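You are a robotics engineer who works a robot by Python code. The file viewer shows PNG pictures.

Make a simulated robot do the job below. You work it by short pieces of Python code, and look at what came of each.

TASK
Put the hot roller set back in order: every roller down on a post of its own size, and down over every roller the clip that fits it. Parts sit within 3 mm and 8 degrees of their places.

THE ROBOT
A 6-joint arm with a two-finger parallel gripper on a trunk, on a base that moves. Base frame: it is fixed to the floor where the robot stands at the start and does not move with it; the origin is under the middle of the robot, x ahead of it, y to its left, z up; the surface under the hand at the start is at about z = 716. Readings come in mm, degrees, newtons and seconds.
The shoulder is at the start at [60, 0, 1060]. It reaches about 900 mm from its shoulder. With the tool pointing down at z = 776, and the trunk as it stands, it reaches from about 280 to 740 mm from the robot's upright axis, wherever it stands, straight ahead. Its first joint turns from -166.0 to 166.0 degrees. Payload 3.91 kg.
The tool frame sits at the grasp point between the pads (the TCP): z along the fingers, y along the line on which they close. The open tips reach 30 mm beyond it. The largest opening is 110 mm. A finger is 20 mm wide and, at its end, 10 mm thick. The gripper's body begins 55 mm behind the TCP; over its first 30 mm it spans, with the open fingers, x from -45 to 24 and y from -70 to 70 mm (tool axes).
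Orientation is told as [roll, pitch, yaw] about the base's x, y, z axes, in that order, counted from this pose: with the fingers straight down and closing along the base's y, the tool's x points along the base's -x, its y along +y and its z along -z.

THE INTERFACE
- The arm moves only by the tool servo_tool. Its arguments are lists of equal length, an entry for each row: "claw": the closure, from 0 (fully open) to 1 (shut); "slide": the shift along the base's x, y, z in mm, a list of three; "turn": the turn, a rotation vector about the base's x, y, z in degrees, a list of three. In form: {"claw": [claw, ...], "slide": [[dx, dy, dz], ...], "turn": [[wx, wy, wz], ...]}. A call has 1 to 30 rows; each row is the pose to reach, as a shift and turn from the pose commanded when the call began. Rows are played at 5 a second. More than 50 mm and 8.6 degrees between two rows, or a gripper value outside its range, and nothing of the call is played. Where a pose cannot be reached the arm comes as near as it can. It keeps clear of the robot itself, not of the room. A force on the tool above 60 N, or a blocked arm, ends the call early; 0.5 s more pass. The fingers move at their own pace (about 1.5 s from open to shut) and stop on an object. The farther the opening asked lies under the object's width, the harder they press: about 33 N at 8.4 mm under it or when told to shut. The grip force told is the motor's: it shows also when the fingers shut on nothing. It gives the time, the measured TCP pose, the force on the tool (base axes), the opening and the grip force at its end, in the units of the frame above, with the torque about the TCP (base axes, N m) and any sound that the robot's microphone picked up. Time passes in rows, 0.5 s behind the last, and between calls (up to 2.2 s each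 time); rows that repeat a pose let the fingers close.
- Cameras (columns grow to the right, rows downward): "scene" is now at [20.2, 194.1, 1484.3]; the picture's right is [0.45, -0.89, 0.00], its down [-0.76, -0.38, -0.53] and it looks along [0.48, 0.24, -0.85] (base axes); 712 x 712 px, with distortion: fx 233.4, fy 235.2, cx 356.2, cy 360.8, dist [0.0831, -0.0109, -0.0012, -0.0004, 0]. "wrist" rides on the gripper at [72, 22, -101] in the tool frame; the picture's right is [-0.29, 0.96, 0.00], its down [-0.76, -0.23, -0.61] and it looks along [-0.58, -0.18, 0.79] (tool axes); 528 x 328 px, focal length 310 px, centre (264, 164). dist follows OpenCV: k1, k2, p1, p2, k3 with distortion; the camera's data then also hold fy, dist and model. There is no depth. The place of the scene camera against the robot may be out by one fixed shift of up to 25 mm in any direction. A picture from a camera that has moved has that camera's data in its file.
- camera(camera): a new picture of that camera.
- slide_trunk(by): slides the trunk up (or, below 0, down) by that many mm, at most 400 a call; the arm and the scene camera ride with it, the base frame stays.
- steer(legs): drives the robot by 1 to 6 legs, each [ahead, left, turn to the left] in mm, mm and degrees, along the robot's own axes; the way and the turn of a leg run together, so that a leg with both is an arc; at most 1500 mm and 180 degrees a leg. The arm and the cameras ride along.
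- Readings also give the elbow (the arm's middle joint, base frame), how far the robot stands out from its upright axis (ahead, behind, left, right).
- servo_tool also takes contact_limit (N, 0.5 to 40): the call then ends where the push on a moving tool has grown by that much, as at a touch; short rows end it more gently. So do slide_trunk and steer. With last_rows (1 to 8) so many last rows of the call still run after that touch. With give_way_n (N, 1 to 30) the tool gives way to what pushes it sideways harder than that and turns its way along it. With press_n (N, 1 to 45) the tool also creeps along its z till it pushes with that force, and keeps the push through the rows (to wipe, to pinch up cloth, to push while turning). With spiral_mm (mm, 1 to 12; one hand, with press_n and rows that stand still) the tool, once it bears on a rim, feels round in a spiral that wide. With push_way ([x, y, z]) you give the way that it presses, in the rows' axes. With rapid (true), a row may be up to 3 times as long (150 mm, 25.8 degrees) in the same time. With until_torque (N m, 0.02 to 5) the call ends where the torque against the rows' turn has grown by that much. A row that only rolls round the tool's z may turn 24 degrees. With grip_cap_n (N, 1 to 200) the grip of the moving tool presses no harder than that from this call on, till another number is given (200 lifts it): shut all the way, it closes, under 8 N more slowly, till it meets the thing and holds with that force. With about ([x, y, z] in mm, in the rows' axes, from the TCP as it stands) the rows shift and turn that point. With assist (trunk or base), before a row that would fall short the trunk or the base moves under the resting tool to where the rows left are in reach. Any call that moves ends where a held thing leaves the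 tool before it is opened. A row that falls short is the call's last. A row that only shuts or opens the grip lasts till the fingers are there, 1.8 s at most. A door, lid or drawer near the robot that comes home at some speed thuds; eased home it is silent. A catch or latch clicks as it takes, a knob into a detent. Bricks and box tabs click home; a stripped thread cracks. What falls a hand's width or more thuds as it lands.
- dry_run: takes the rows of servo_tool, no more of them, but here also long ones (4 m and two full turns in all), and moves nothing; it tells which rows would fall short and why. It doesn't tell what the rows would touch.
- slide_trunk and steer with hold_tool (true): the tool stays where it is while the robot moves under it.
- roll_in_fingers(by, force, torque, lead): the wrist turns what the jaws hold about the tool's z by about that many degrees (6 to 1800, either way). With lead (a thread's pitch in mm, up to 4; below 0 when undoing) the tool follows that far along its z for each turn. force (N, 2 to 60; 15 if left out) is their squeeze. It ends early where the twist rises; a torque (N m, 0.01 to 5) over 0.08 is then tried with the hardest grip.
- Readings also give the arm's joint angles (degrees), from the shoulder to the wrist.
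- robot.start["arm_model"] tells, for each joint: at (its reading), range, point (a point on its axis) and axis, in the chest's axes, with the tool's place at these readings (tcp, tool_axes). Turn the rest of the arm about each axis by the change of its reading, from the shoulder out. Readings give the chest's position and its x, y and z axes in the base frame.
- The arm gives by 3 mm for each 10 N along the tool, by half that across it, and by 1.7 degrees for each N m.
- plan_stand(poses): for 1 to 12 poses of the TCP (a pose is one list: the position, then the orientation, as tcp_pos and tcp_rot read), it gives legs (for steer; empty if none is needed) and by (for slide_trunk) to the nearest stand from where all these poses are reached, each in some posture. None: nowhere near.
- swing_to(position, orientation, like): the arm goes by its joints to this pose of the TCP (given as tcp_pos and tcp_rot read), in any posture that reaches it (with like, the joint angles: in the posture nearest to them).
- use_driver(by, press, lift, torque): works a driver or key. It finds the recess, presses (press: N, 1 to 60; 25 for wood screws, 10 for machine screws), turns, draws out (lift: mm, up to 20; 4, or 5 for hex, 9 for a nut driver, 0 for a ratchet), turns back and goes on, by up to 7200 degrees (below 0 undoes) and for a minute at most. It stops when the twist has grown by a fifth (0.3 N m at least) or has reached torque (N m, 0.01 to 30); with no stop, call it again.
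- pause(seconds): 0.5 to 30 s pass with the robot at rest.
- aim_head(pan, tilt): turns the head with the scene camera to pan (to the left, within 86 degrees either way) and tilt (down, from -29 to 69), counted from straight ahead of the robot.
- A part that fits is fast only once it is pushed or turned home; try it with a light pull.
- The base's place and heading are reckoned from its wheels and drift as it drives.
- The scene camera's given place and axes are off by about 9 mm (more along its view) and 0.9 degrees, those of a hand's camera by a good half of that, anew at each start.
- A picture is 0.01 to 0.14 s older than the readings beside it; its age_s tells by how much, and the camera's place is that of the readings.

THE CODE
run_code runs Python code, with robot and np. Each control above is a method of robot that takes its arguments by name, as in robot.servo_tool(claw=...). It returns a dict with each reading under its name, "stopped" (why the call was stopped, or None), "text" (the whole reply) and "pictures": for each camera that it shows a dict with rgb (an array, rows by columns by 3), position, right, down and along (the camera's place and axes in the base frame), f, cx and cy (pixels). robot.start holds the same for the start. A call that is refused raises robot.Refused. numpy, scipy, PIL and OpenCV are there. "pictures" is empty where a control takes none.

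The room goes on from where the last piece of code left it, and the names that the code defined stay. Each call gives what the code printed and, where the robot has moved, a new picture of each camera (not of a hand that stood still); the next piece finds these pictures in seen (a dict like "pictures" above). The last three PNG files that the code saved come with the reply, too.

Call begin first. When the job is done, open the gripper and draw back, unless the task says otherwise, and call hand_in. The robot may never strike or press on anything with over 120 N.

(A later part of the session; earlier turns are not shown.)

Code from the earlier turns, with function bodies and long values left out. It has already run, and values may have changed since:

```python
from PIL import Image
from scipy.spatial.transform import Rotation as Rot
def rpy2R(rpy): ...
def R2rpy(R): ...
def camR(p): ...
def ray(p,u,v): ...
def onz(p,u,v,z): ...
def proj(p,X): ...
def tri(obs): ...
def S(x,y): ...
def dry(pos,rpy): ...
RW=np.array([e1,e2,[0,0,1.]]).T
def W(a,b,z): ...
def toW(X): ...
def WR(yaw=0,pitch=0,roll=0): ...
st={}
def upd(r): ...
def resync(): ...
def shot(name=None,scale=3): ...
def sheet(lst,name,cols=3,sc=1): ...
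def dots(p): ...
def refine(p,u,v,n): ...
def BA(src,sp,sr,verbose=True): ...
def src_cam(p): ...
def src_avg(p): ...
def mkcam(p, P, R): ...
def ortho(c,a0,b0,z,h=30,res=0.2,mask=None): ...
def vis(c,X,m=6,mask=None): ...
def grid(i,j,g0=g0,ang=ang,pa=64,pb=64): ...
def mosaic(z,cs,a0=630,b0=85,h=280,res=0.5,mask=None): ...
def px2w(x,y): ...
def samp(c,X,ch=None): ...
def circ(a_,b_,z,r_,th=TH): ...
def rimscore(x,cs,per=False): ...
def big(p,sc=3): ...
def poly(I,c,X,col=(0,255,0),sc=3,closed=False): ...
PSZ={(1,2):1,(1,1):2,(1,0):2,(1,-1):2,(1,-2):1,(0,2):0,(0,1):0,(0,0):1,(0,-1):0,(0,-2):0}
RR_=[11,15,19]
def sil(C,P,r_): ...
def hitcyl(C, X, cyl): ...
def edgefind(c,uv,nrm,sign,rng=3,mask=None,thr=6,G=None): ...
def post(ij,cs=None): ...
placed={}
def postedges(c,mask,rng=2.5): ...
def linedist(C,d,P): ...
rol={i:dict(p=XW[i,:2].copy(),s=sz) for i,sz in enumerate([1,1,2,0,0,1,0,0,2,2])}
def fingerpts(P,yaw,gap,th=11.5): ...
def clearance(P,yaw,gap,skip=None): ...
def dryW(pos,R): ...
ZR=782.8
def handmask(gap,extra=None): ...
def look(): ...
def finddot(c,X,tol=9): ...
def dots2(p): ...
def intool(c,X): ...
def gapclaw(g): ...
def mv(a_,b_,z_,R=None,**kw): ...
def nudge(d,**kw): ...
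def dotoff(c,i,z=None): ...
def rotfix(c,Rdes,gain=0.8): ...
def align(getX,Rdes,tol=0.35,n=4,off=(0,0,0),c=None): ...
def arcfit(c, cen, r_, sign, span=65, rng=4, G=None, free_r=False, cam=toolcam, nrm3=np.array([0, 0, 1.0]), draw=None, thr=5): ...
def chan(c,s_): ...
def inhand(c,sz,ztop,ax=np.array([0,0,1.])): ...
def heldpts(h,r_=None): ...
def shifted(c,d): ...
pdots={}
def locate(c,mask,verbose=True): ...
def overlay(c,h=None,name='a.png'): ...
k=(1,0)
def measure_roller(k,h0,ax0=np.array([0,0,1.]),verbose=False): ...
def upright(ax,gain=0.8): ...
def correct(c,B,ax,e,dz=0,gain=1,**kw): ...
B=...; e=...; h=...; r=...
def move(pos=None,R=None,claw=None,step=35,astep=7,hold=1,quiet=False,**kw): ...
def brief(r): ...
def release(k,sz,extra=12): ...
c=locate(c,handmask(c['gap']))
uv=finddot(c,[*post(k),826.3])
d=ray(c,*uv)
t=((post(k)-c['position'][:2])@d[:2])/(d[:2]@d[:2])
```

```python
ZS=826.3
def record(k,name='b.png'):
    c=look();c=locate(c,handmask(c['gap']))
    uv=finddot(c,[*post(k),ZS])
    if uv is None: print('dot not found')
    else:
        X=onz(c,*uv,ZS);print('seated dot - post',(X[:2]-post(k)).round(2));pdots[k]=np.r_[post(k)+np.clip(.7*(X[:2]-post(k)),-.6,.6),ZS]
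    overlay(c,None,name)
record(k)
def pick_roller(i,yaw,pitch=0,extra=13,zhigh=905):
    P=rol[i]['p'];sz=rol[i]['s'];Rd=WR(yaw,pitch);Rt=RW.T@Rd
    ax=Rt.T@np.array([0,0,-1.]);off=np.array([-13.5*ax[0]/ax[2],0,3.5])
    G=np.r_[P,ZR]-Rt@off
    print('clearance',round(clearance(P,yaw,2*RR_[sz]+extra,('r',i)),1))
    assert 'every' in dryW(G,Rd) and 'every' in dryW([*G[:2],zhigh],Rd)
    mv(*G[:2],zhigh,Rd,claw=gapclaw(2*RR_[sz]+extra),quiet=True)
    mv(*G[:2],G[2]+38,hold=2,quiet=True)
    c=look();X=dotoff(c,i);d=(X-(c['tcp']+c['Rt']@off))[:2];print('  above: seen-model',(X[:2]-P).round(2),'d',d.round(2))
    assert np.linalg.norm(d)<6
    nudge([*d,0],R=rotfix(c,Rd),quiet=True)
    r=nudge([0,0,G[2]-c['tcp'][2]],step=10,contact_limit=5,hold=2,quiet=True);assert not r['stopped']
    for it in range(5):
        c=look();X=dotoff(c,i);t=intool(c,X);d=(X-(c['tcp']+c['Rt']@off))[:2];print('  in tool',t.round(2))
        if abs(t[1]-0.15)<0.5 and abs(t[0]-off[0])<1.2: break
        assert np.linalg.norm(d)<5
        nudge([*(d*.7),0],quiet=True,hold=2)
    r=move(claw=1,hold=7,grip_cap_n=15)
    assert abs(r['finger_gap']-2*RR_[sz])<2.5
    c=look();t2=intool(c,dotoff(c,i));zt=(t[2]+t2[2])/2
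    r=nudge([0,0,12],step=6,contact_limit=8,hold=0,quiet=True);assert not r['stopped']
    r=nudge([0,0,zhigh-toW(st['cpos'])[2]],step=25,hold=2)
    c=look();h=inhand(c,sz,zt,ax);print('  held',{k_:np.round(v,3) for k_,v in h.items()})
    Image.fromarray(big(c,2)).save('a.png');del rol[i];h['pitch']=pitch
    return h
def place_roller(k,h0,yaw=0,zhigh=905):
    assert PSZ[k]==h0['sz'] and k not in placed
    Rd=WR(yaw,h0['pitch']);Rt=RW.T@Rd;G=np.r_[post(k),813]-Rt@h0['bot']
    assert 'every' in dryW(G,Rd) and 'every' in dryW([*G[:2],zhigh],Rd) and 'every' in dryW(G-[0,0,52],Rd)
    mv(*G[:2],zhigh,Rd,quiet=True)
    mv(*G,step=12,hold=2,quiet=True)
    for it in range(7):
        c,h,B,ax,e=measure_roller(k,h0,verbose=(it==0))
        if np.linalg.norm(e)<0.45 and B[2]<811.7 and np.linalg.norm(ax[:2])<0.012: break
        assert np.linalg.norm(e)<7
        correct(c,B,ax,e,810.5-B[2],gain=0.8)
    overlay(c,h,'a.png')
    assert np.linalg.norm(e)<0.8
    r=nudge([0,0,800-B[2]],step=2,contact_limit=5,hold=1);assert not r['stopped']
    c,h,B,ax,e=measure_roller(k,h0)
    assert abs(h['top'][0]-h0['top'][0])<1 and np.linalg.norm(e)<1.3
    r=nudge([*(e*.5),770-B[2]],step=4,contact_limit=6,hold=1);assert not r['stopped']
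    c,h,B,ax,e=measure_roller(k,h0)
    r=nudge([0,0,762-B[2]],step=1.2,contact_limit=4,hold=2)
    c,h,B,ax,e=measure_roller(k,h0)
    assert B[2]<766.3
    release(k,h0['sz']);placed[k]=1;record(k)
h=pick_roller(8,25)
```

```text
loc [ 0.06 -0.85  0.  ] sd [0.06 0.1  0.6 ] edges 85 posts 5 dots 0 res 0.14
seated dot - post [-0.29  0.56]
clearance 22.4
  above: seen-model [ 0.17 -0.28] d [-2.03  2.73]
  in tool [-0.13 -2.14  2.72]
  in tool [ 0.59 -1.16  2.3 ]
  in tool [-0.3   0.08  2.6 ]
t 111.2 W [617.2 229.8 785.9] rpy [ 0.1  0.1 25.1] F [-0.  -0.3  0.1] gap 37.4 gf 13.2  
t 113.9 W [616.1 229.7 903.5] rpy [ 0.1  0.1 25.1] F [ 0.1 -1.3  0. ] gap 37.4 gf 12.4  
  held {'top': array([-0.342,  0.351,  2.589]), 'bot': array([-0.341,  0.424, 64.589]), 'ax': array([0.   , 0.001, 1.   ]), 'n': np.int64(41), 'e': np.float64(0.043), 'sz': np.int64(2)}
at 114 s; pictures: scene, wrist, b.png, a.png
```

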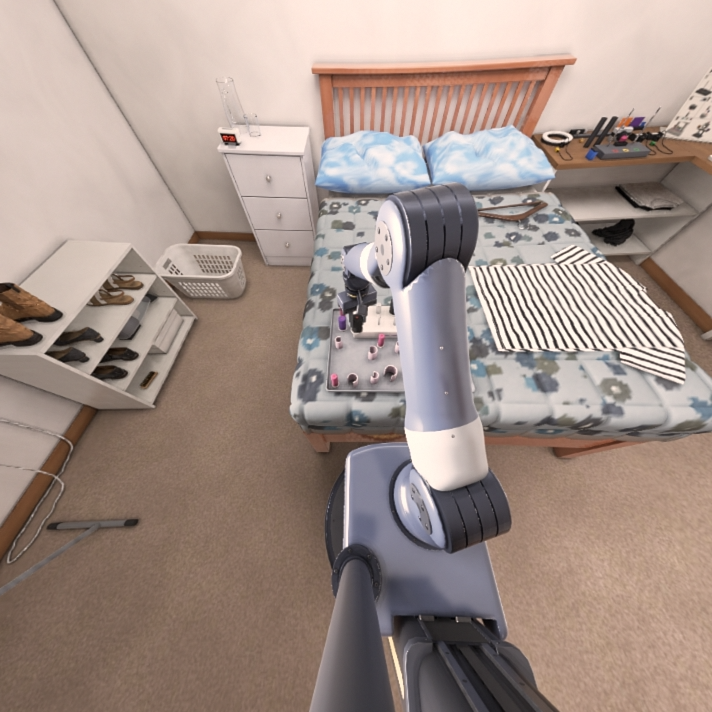

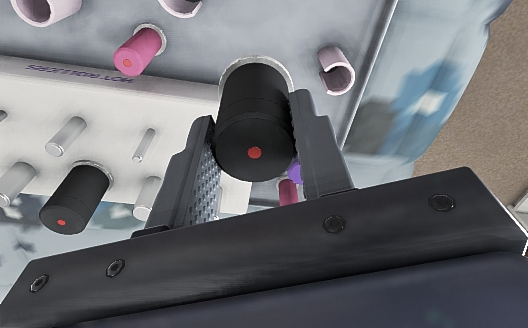

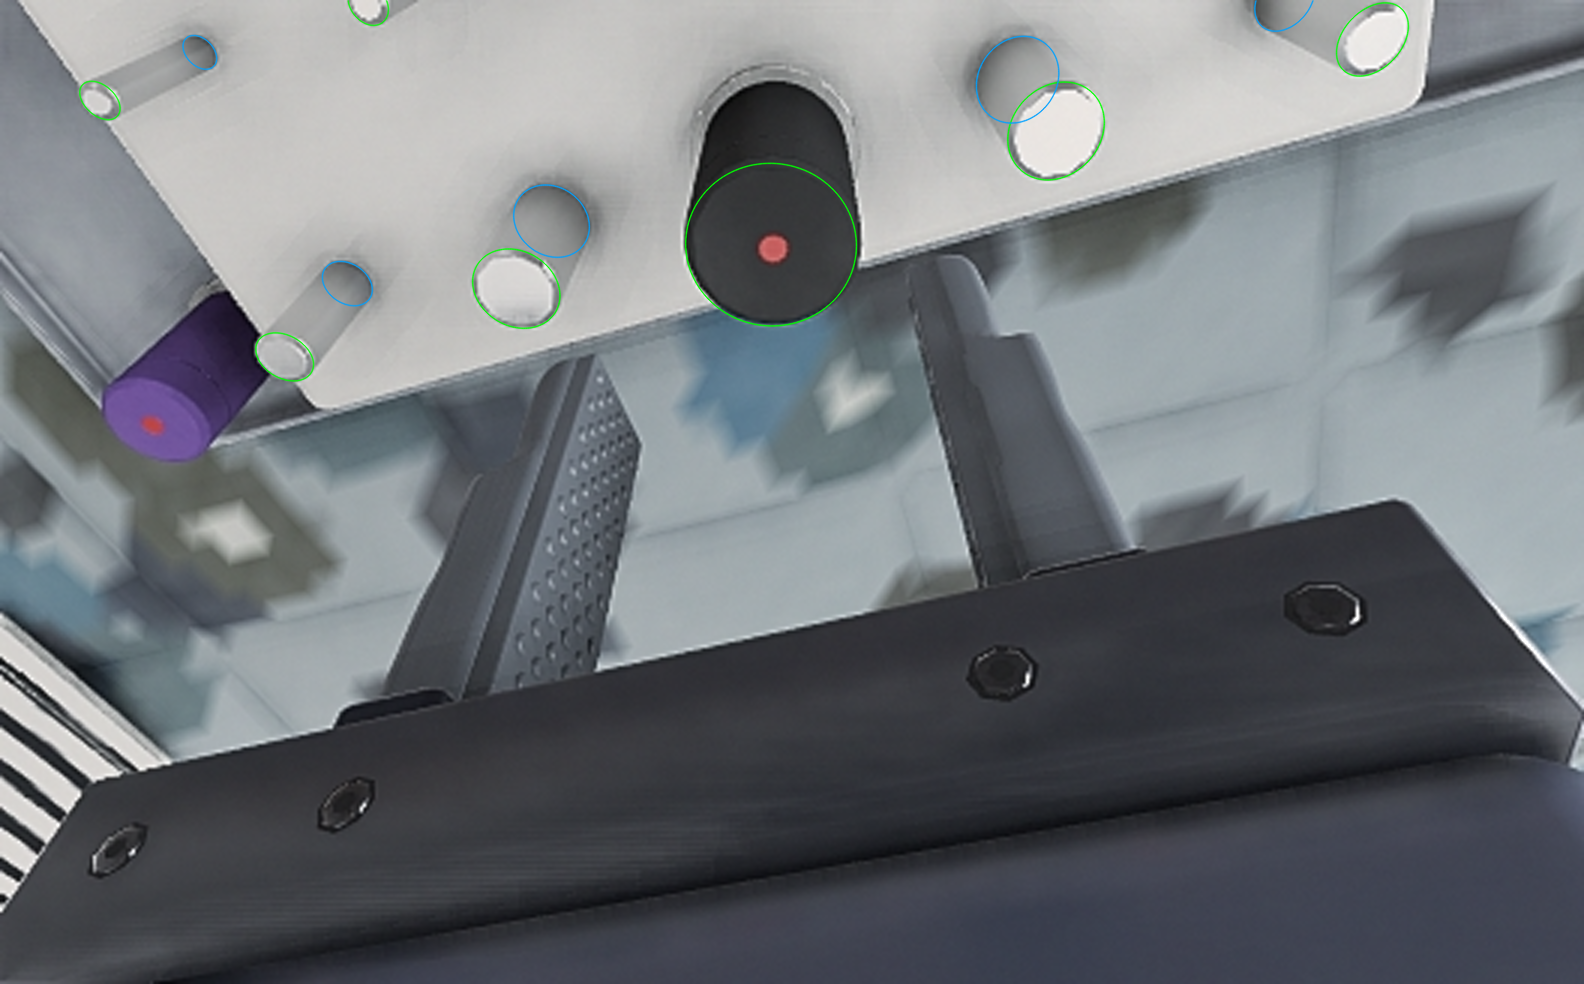

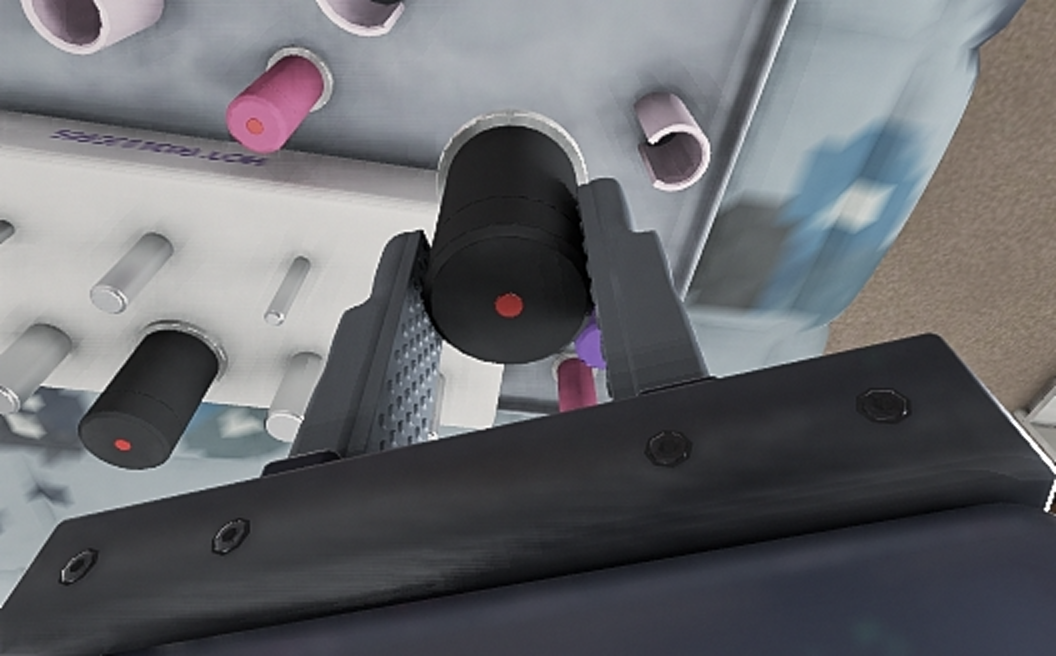

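```python
place_roller((1,1),h,yaw=10)
```

```text
loc [-0.36 -0.57  0.11] sd [0.1  0.1  0.36] edges 38 posts 2 dots 1 res 0.14
  bottom z 811.4 err [-0.97 -0.28] tilt [0.36 0.11] top [-0.26  0.38  2.59] cmd-tcp [-0.6 -0.2  1.6]
  bottom z 810.8 err [0.76 1.09] tilt [-0.13  0.04] top [-0.25  0.38  2.59] cmd-tcp [0.1 0.9 1.2]
  bottom z 810.6 err [0.84 0.14] tilt [-0.16  0.08] top [-0.25  0.37  2.59] cmd-tcp [0.7 0.9 1.1]
  bottom z 810.3 err [-0.44  0.7 ] tilt [-0.21  0.06] top [-0.25  0.38  2.59] cmd-tcp [0.1 1.6 1.3]
  bottom z 810.5 err [-0.37 -0.94] tilt [-0.16  0.04] top [-0.24  0.38  2.59] cmd-tcp [-0.2  0.5  1.2]
  bottom z 811.3 err [-0.34  0.78] tilt [-0.15  0.03] top [-0.24  0.39  2.59] cmd-tcp [-0.4  1.4  0.4]
  bottom z 810.2 err [-0.16 -0.31] tilt [-0.15 -0.02] top [-0.24  0.39  2.59] cmd-tcp [-0.5  0.9  0.7]
t 122.6 W [771.  143.4 865.2] rpy [-0.   0.2 10.2] F [-0.8  0.2 -0.2] gap 37.4 gf 12.7  
  bottom z 800.5 err [-0.17 -0.27] tilt [-0.15  0.03] top [-0.26  0.38  2.59] cmd-tcp [-0.5  1.   0.2]
t 124.7 W [769.  141.4 832.4] rpy [-0.   0.2 10.2] F [ 0.5 -0.1 -0.6] gap 37.4 gf 12.4  
  bottom z 768.7 err [0.08 0.27] tilt [-0.13 -0.05] top [-0.25  0.39  2.59] cmd-tcp [-0.3  1.3  1.5]
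t 126.7 W [768.8 141.9 828.6] rpy [-0.   0.2 10.2] F [-0.3 -0.7 -0.6] gap 37.4 gf 13.3 STOP stopped in row 8: the force on the tool changed by as much a 
  bottom z 764.3 err [-0.2   0.23] tilt [-0.08  0.03] top [-0.25  0.39  2.59] cmd-tcp [-0.6  1.4  2.1]
t 130.7 W [768.8 141.9 901.8] rpy [-0.   0.2 10.2] F [-0.6  0.7  0.3] gap 50.4 gf 0.0  
  loc [0.38 0.13 0.89] sd [0.08 0.1  0.6 ] edges 52 posts 3 dots 1 res 0.16
seated dot - post [ 0.   -0.07]
at 131 s; pictures: scene, wrist, a.png, b.png
```

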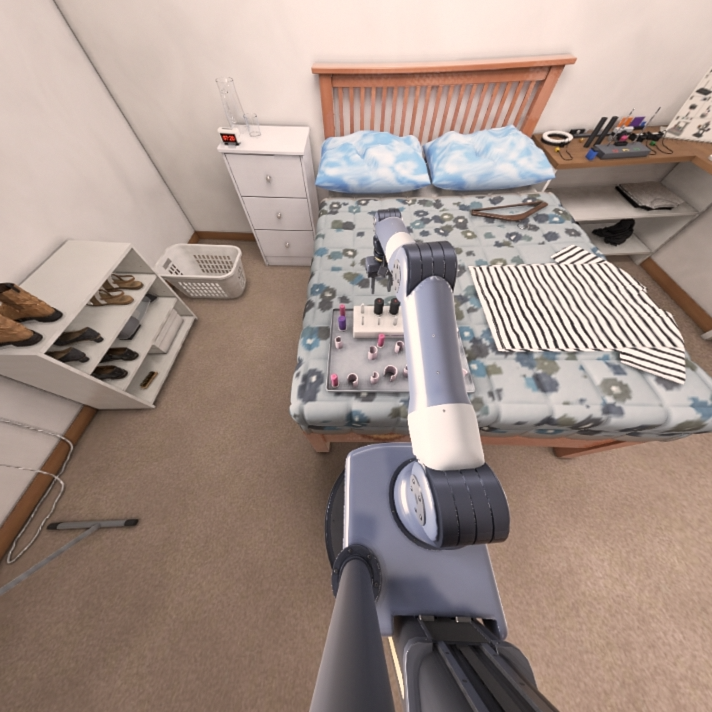

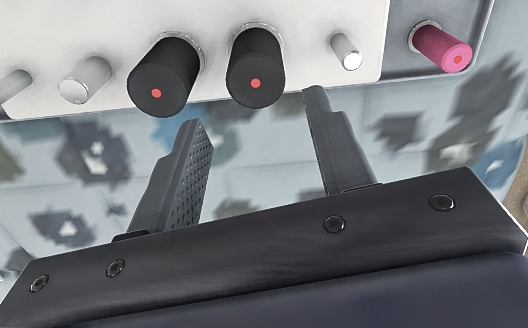

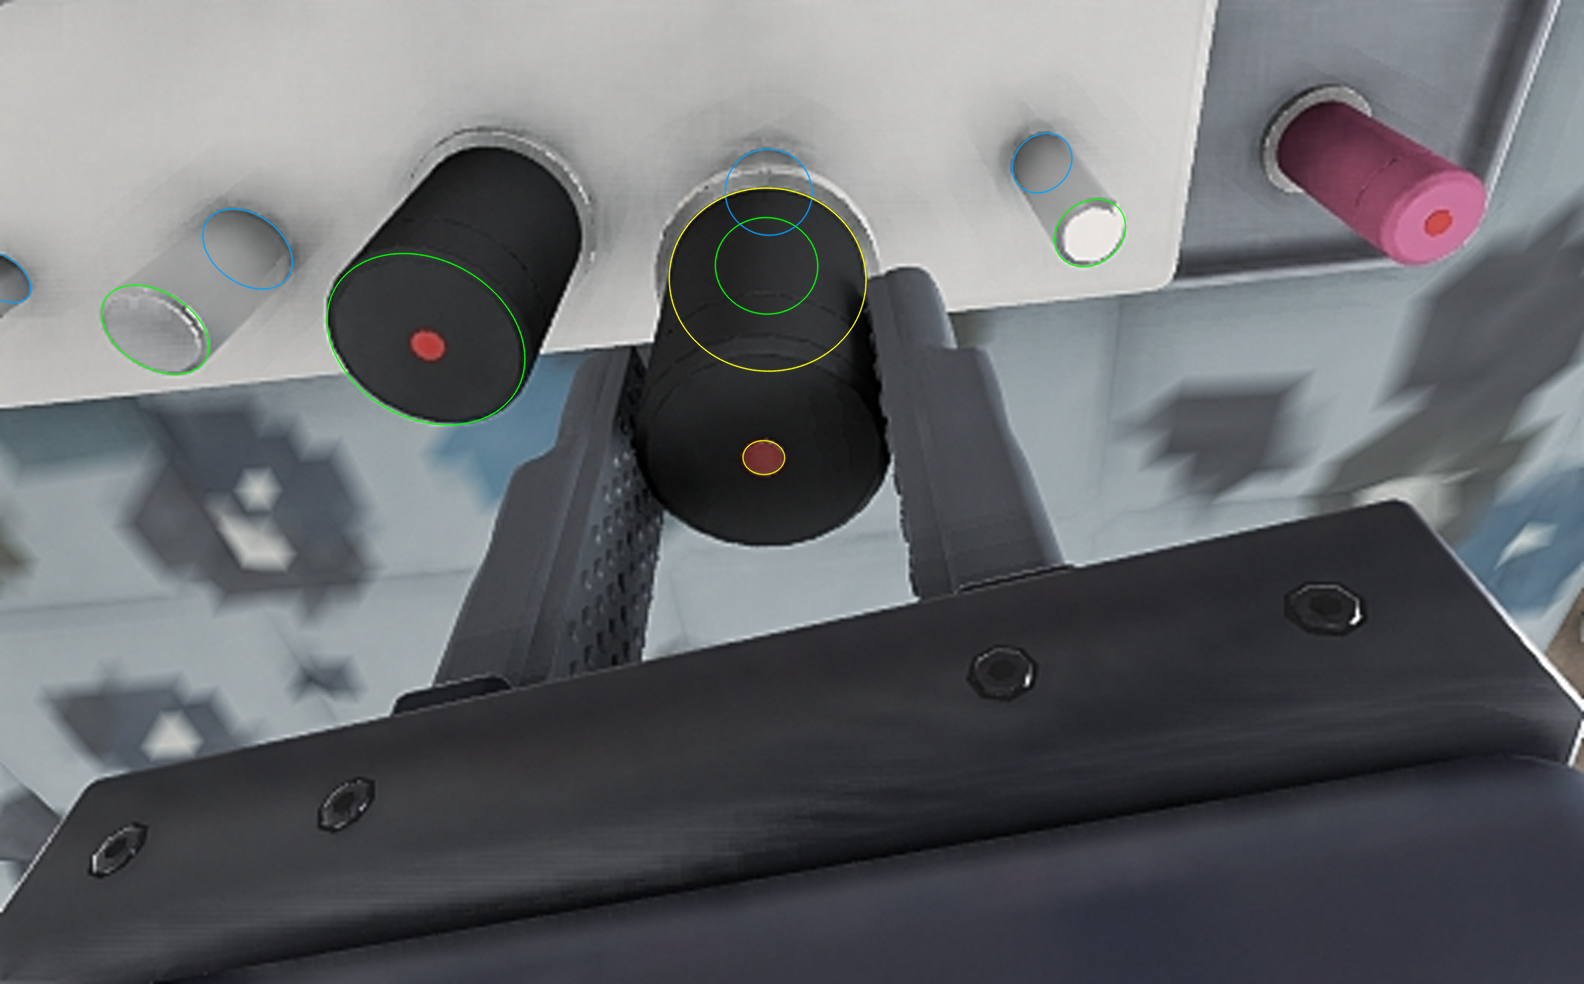

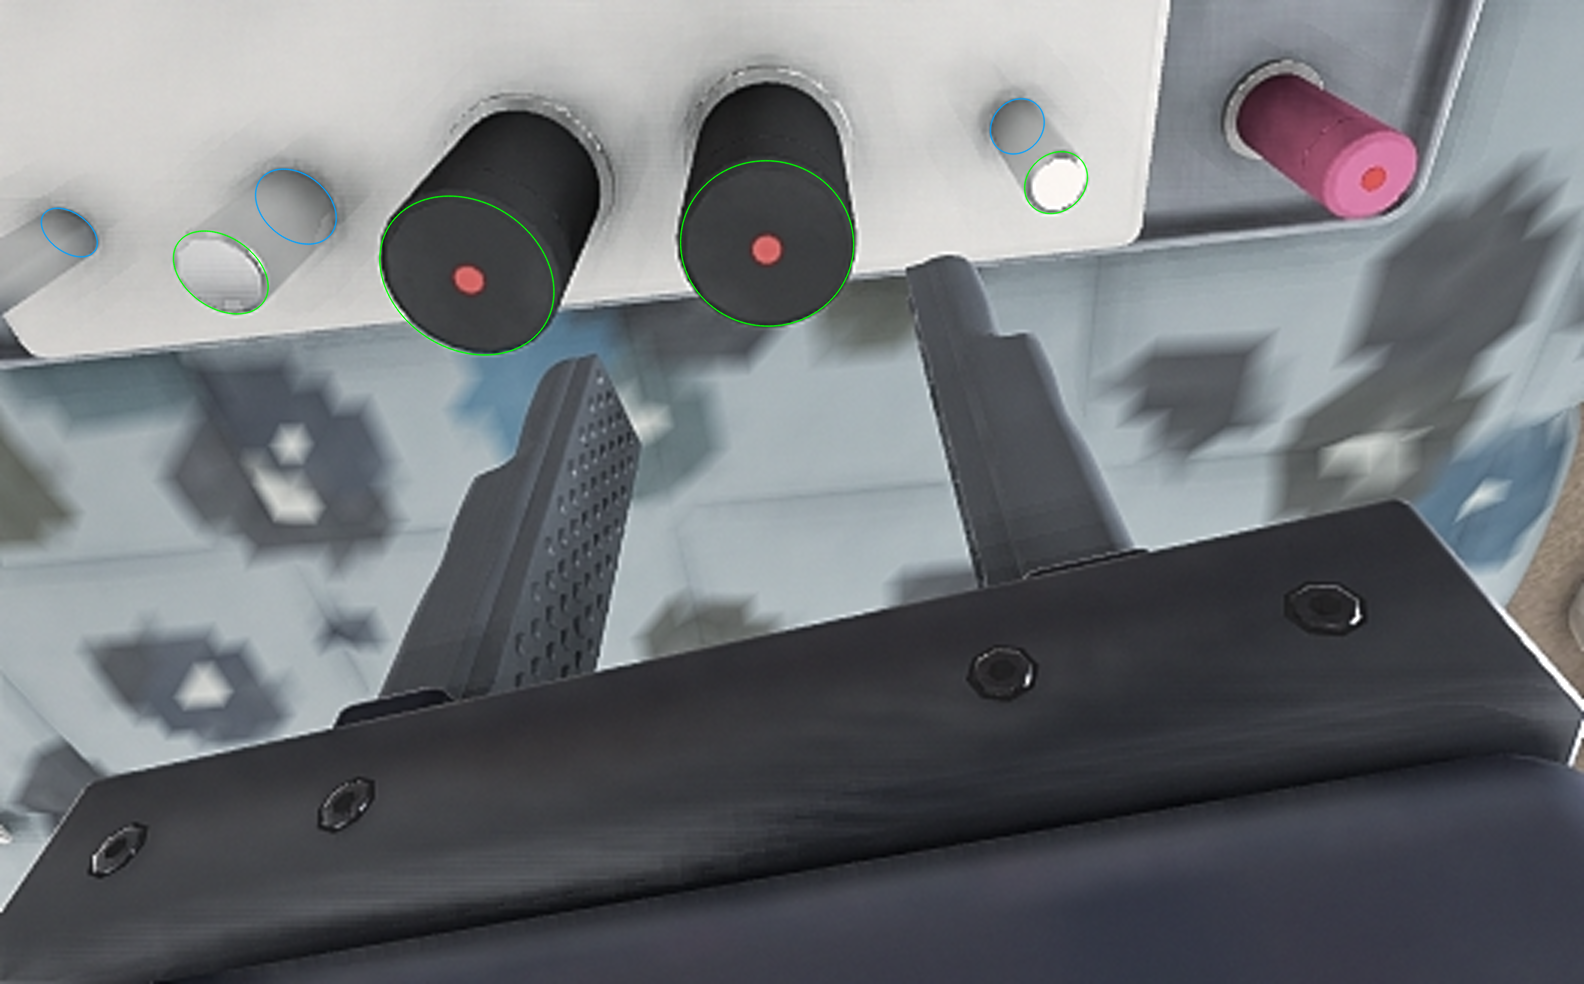

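```python
_correct=correct
def correct(c,B,ax,e,dz=0,gain=1,**kw):
    return _correct(c,B,ax,e,dz*.7,0.8 if np.linalg.norm(e)>1.8 else 0.5,**kw)
for yw,pt in[(-62,-8),(-62,-10),(-66,-12)]:
    print(yw,pt,[dryW([*(rol[0]['p']+[5,0]),z],WR(yw,pt))[:20] for z in(785,905)])
h=pick_roller(0,-64,-10,extra=12)
```

```text
-62 -8 ['every row is in reac', 'every row is in reac']
-62 -10 ['every row is in reac', 'every row is in reac']
-66 -12 ['every row is in reac', 'every row is in reac']
clearance 8.9
  above: seen-model [ 1.06 -0.53] d [-0.53  0.31]
  in tool [-0.97 -0.12  2.99]
  in tool [-2.39  0.4   3.63]
t 141.1 W [ 784.7 -115.3  786.6] rpy [  0.1 -10.4 -63.8] F [ 0.1 -0.5 -0.1] gap 29.4 gf 12.7  
t 143.5 W [ 783.7 -112.8  902.6] rpy [  0.1 -10.4 -63.8] F [-0.1  0.2 -0.4] gap 29.4 gf 12.2  
  held {'top': array([-2.153,  0.46 ,  4.153]), 'bot': array([ 8.915,  0.209, 65.157]), 'ax': array([ 0.179, -0.004,  0.984]), 'n': np.int64(41), 'e': np.float64(0.025), 'sz': np.int64(1)}
at 144 s; pictures: scene, wrist, a.png
```

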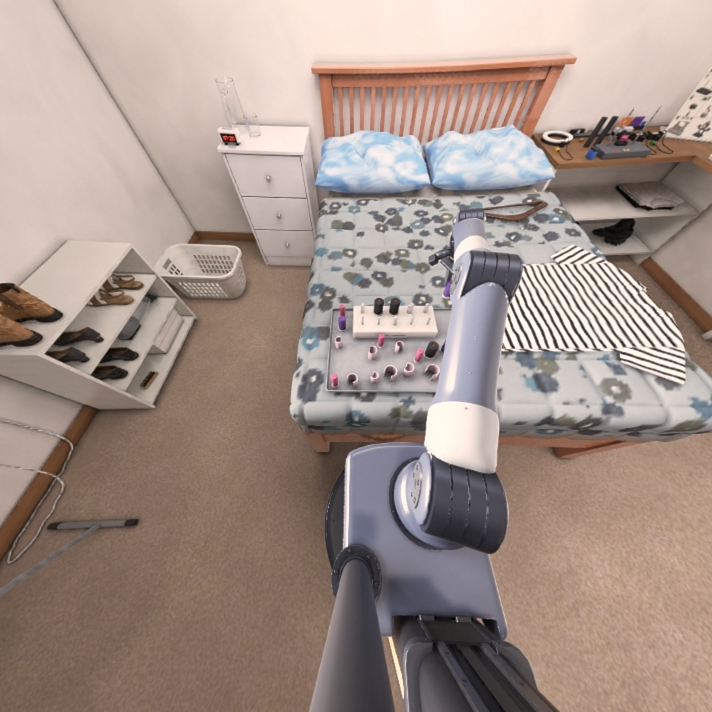

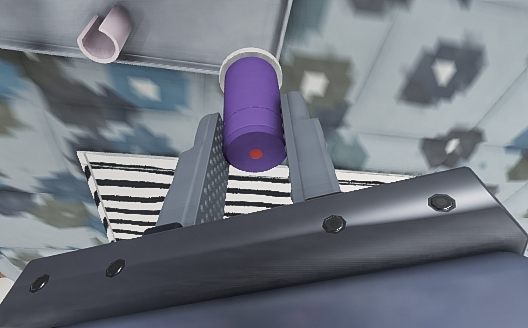

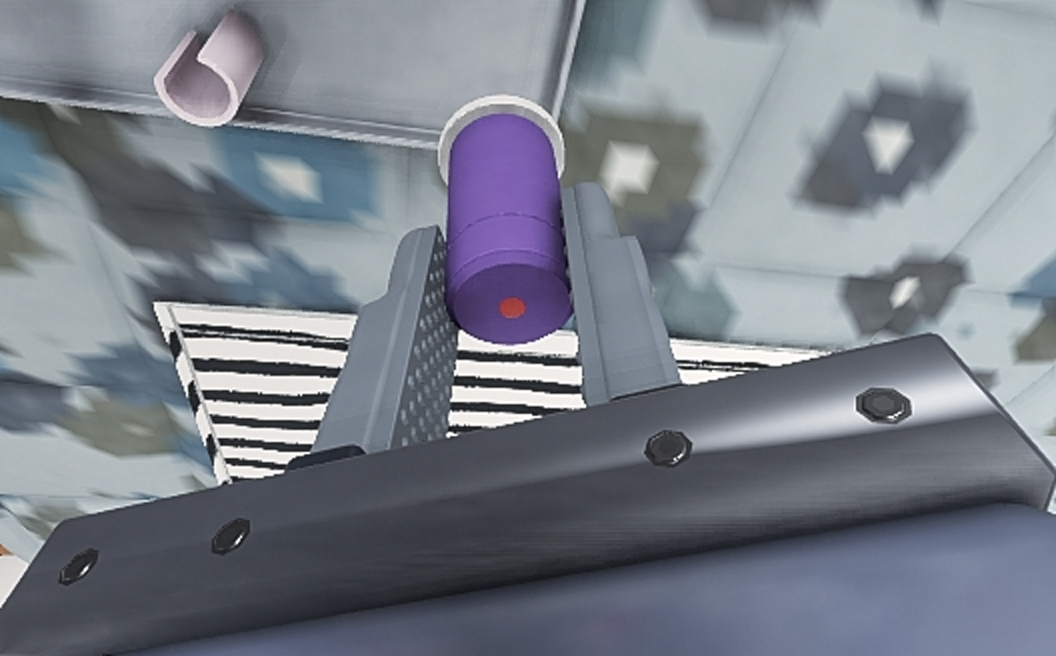

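```python
place_roller((1,-2),h,yaw=40)
```

```text
loc [0.25 0.41 0.36] sd [0.1  0.23 0.4 ] edges 51 posts 5 dots 1 res 0.13
  bottom z 810.1 err [-0.14  0.14] tilt [-0.22 -0.25] top [-2.34  0.45  4.15] cmd-tcp [-0.2  0.4  3. ]
t 149.7 W [765.7 -51.2 867.3] rpy [  0.2 -10.2  40.1] F [-0.9 -0.8  0.7] gap 29.4 gf 12.8  
  bottom z 801.5 err [-0.05 -0.56] tilt [-0.27 -0.24] top [-2.35  0.45  4.15] cmd-tcp [-0.1 -0.3  1.4]
t 151.7 W [766.3 -52.6 836.3] rpy [  0.3 -10.1  40.2] F [-0.2  3.1 -0.4] gap 29.4 gf 12.5  
  bottom z 770.4 err [0.03 0.18] tilt [-0.35 -0.17] top [-2.34  0.46  4.15] cmd-tcp [-0.2  0.3  1. ]
t 153.7 W [765.9 -52.8 830.4] rpy [  0.1 -10.   40.2] F [0.2 1.1 0.1] gap 29.4 gf 12.8 STOP stopped in row 7: the force on the tool changed by as much a 
  bottom z 764.6 err [0.2  0.29] tilt [-0.2  -0.28] top [-2.31  0.4   4.15] cmd-tcp [0.2 0.2 0.9]
t 157.8 W [766. -53. 905.] rpy [ 0.1 -9.9 40.2] F [ 0.5 -0.8 -0.2] gap 42.2 gf 0.0  
  loc [ 0.07 -0.09 -0.04] sd [0.08 0.21 0.29] edges 62 posts 4 dots 2 res 0.14
seated dot - post [ 0.   -0.07]
at 158 s; pictures: scene, wrist, a.png, b.png
```

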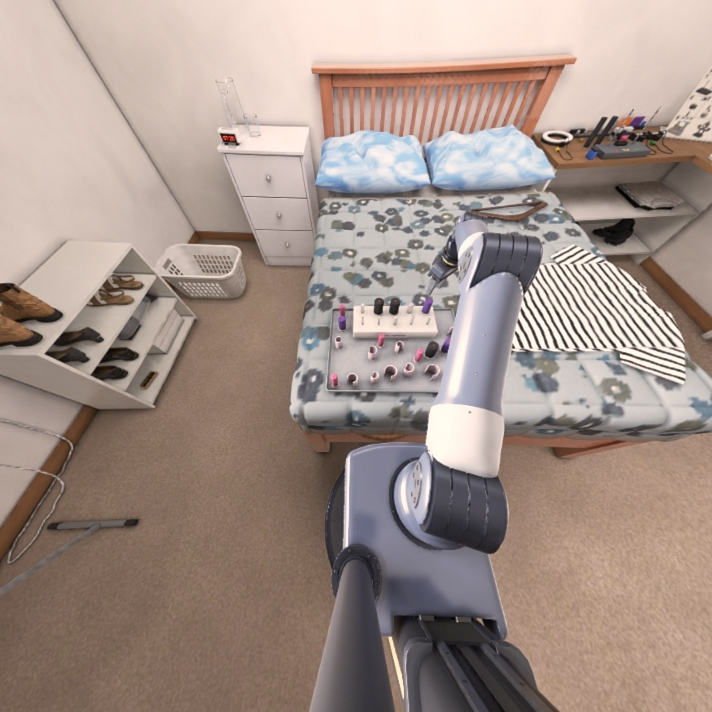

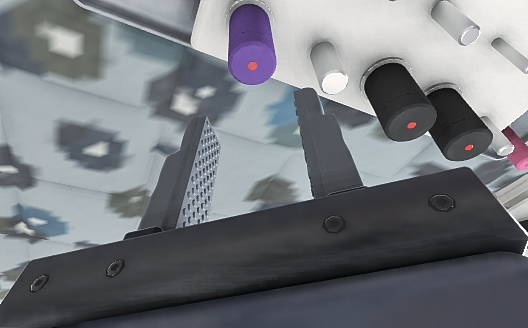

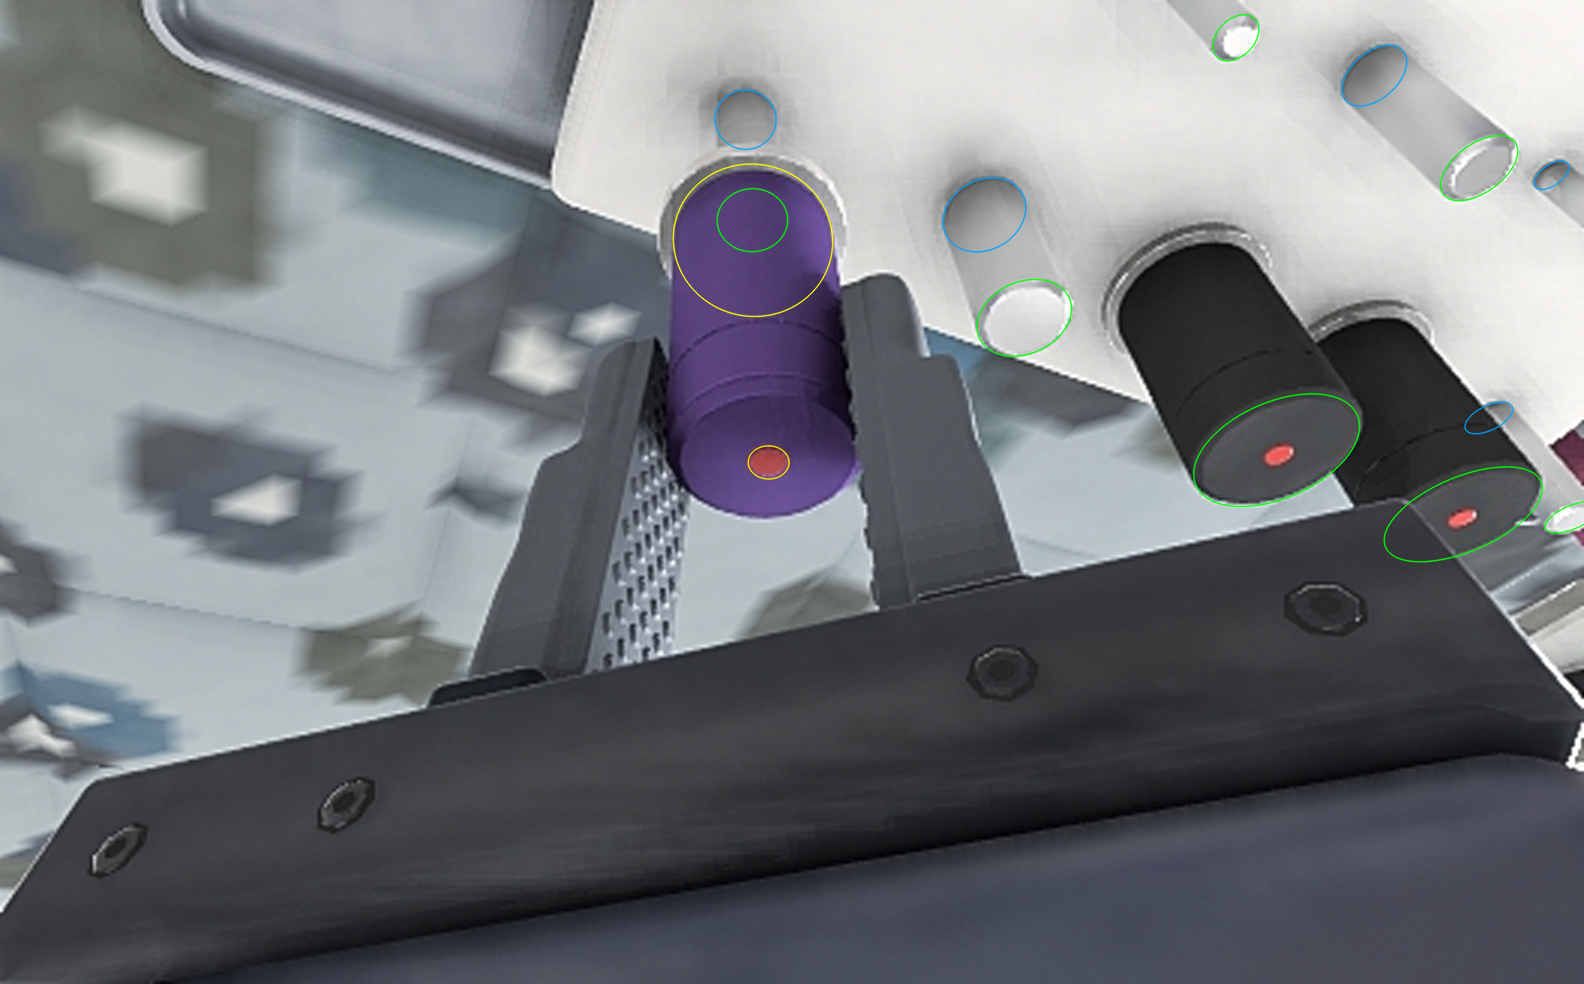

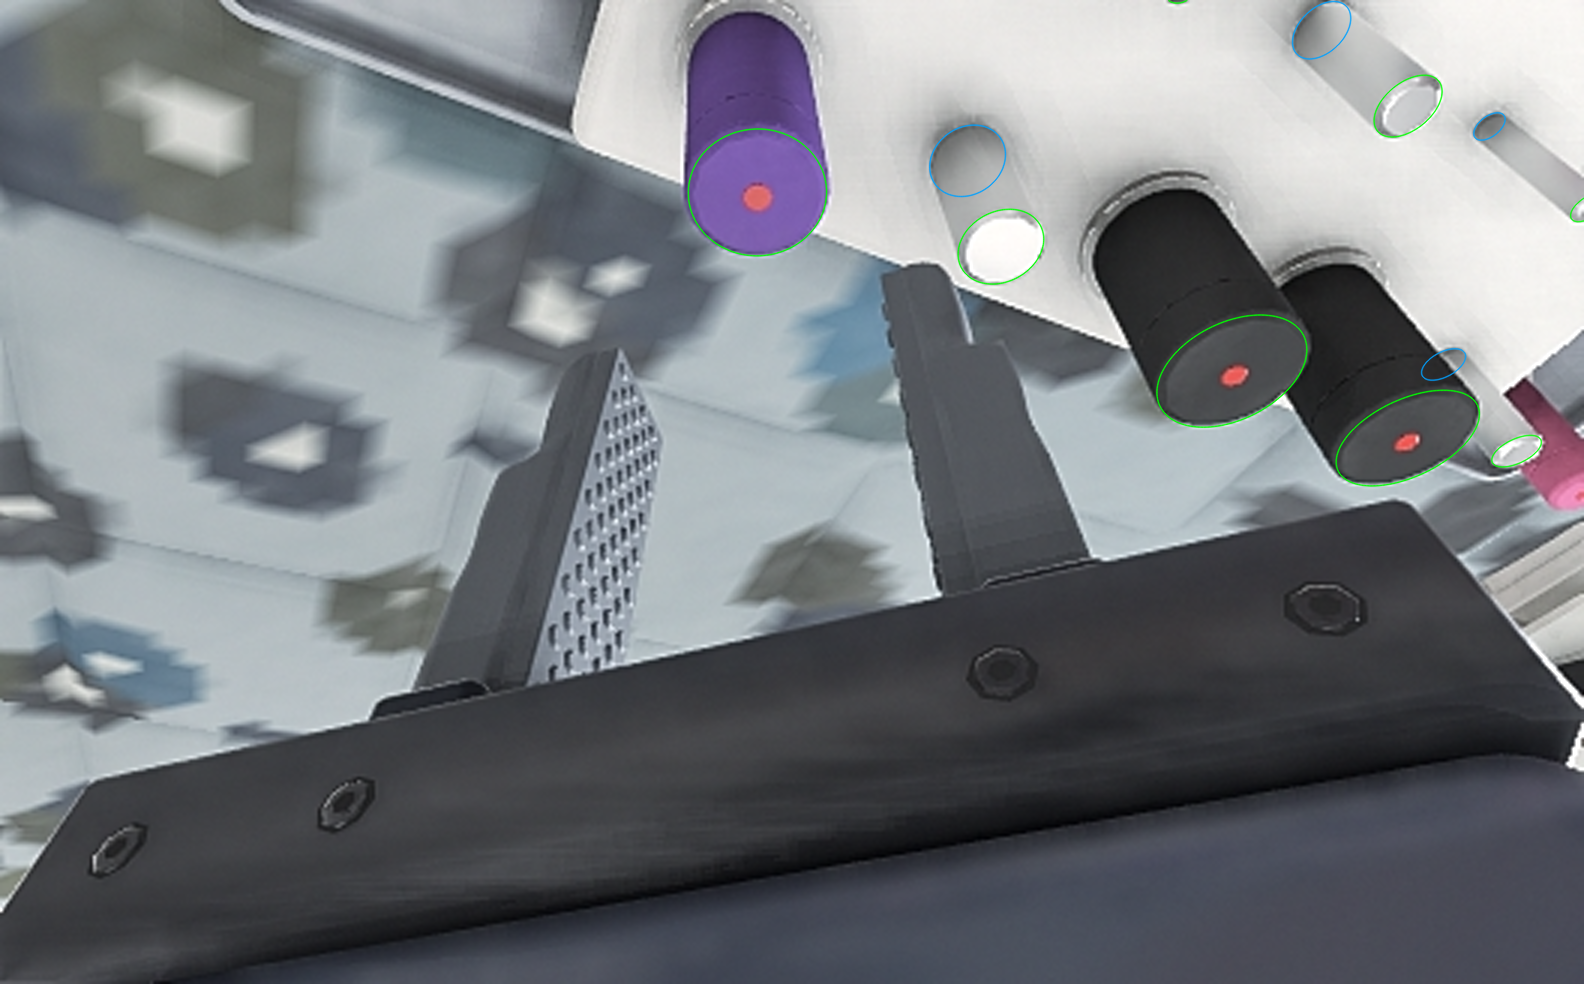

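```python
h=pick_roller(5,-55)
place_roller((1,2),h,yaw=-30)
```

```text
clearance 18.1
  above: seen-model [-0.33 -0.8 ] d [-0.59  1.14]
  in tool [0.34 0.11 6.02]
t 168.1 W [719.6 286.7 789.2] rpy [ -0.1   0.1 -54.7] F [-0.1  0.8  0.6] gap 29.3 gf 13.2  
t 170.7 W [720.1 289.7 903. ] rpy [ -0.1   0.  -54.7] F [ 0.6  0.1 -0.2] gap 29.3 gf 12.2  
  held {'top': array([0.053, 0.158, 5.564]), 'bot': array([ 0.284,  0.073, 67.564]), 'ax': array([ 0.004, -0.001,  1.   ]), 'n': np.int64(41), 'e': np.float64(0.022), 'sz': np.int64(1)}
  loc [-0.28  0.11 -0.18] sd [0.06 0.4  0.4 ] edges 81 posts 5 dots 1 res 0.06
  bottom z 812.2 err [-0.69  1.56] tilt [-0.3  -0.38] top [0.07 0.15 5.56] cmd-tcp [-0.8  1.1  0.8]
  bottom z 811.4 err [-0.79  0.79] tilt [0.12 0.14] top [0.06 0.14 5.56] cmd-tcp [-1.   1.3  0.5]
  bottom z 811.1 err [-0.72 -0.05] tilt [0.15 0.12] top [0.06 0.14 5.56] cmd-tcp [-1.3  0.9  0.1]
  bottom z 809.3 err [0.15 0.21] tilt [0.21 0.13] top [0.06 0.15 5.56] cmd-tcp [-0.7  1.1  1.5]
t 176.7 W [768.1 206.4 868. ] rpy [  0.3  -0.3 -30. ] F [0.7 0.2 0.5] gap 29.3 gf 12.8  
  bottom z 799.8 err [-0.   -0.07] tilt [0.25 0.21] top [0.05 0.15 5.56] cmd-tcp [-0.8  0.9  1.7]
t 178.7 W [769.3 205.3 839.7] rpy [  0.3  -0.3 -30. ] F [ 1.6  1.  -0.3] gap 29.3 gf 12.4  
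  bottom z 772.3 err [-0.15  0.26] tilt [0.22 0.2 ] top [0.06 0.14 5.56] cmd-tcp [-1.   1.2 -0.5]
t 181.3 W [769.  207.  830.5] rpy [  0.3  -0.2 -30. ] F [-0.3  1.5  0.6] gap 29.3 gf 12.3 STOP stopped in row 10: the force on the tool changed by as much  
  bottom z 763.0 err [-0.33 -0.4 ] tilt [0.12 0.19] top [0.06 0.14 5.56] cmd-tcp [-1.3  0.5 -0.5]
t 185.5 W [771.5 206.7 907.5] rpy [  0.2  -0.2 -30. ] F [ 0.8 -0.   0. ] gap 42.2 gf 0.1  
  loc [-0.03 -0.33  0.  ] sd [0.05 0.42 0.6 ] edges 91 posts 5 dots 0 res 0.11
seated dot - post [-0.19  0.25]
at 186 s; pictures: scene, wrist, a.png, b.png
```

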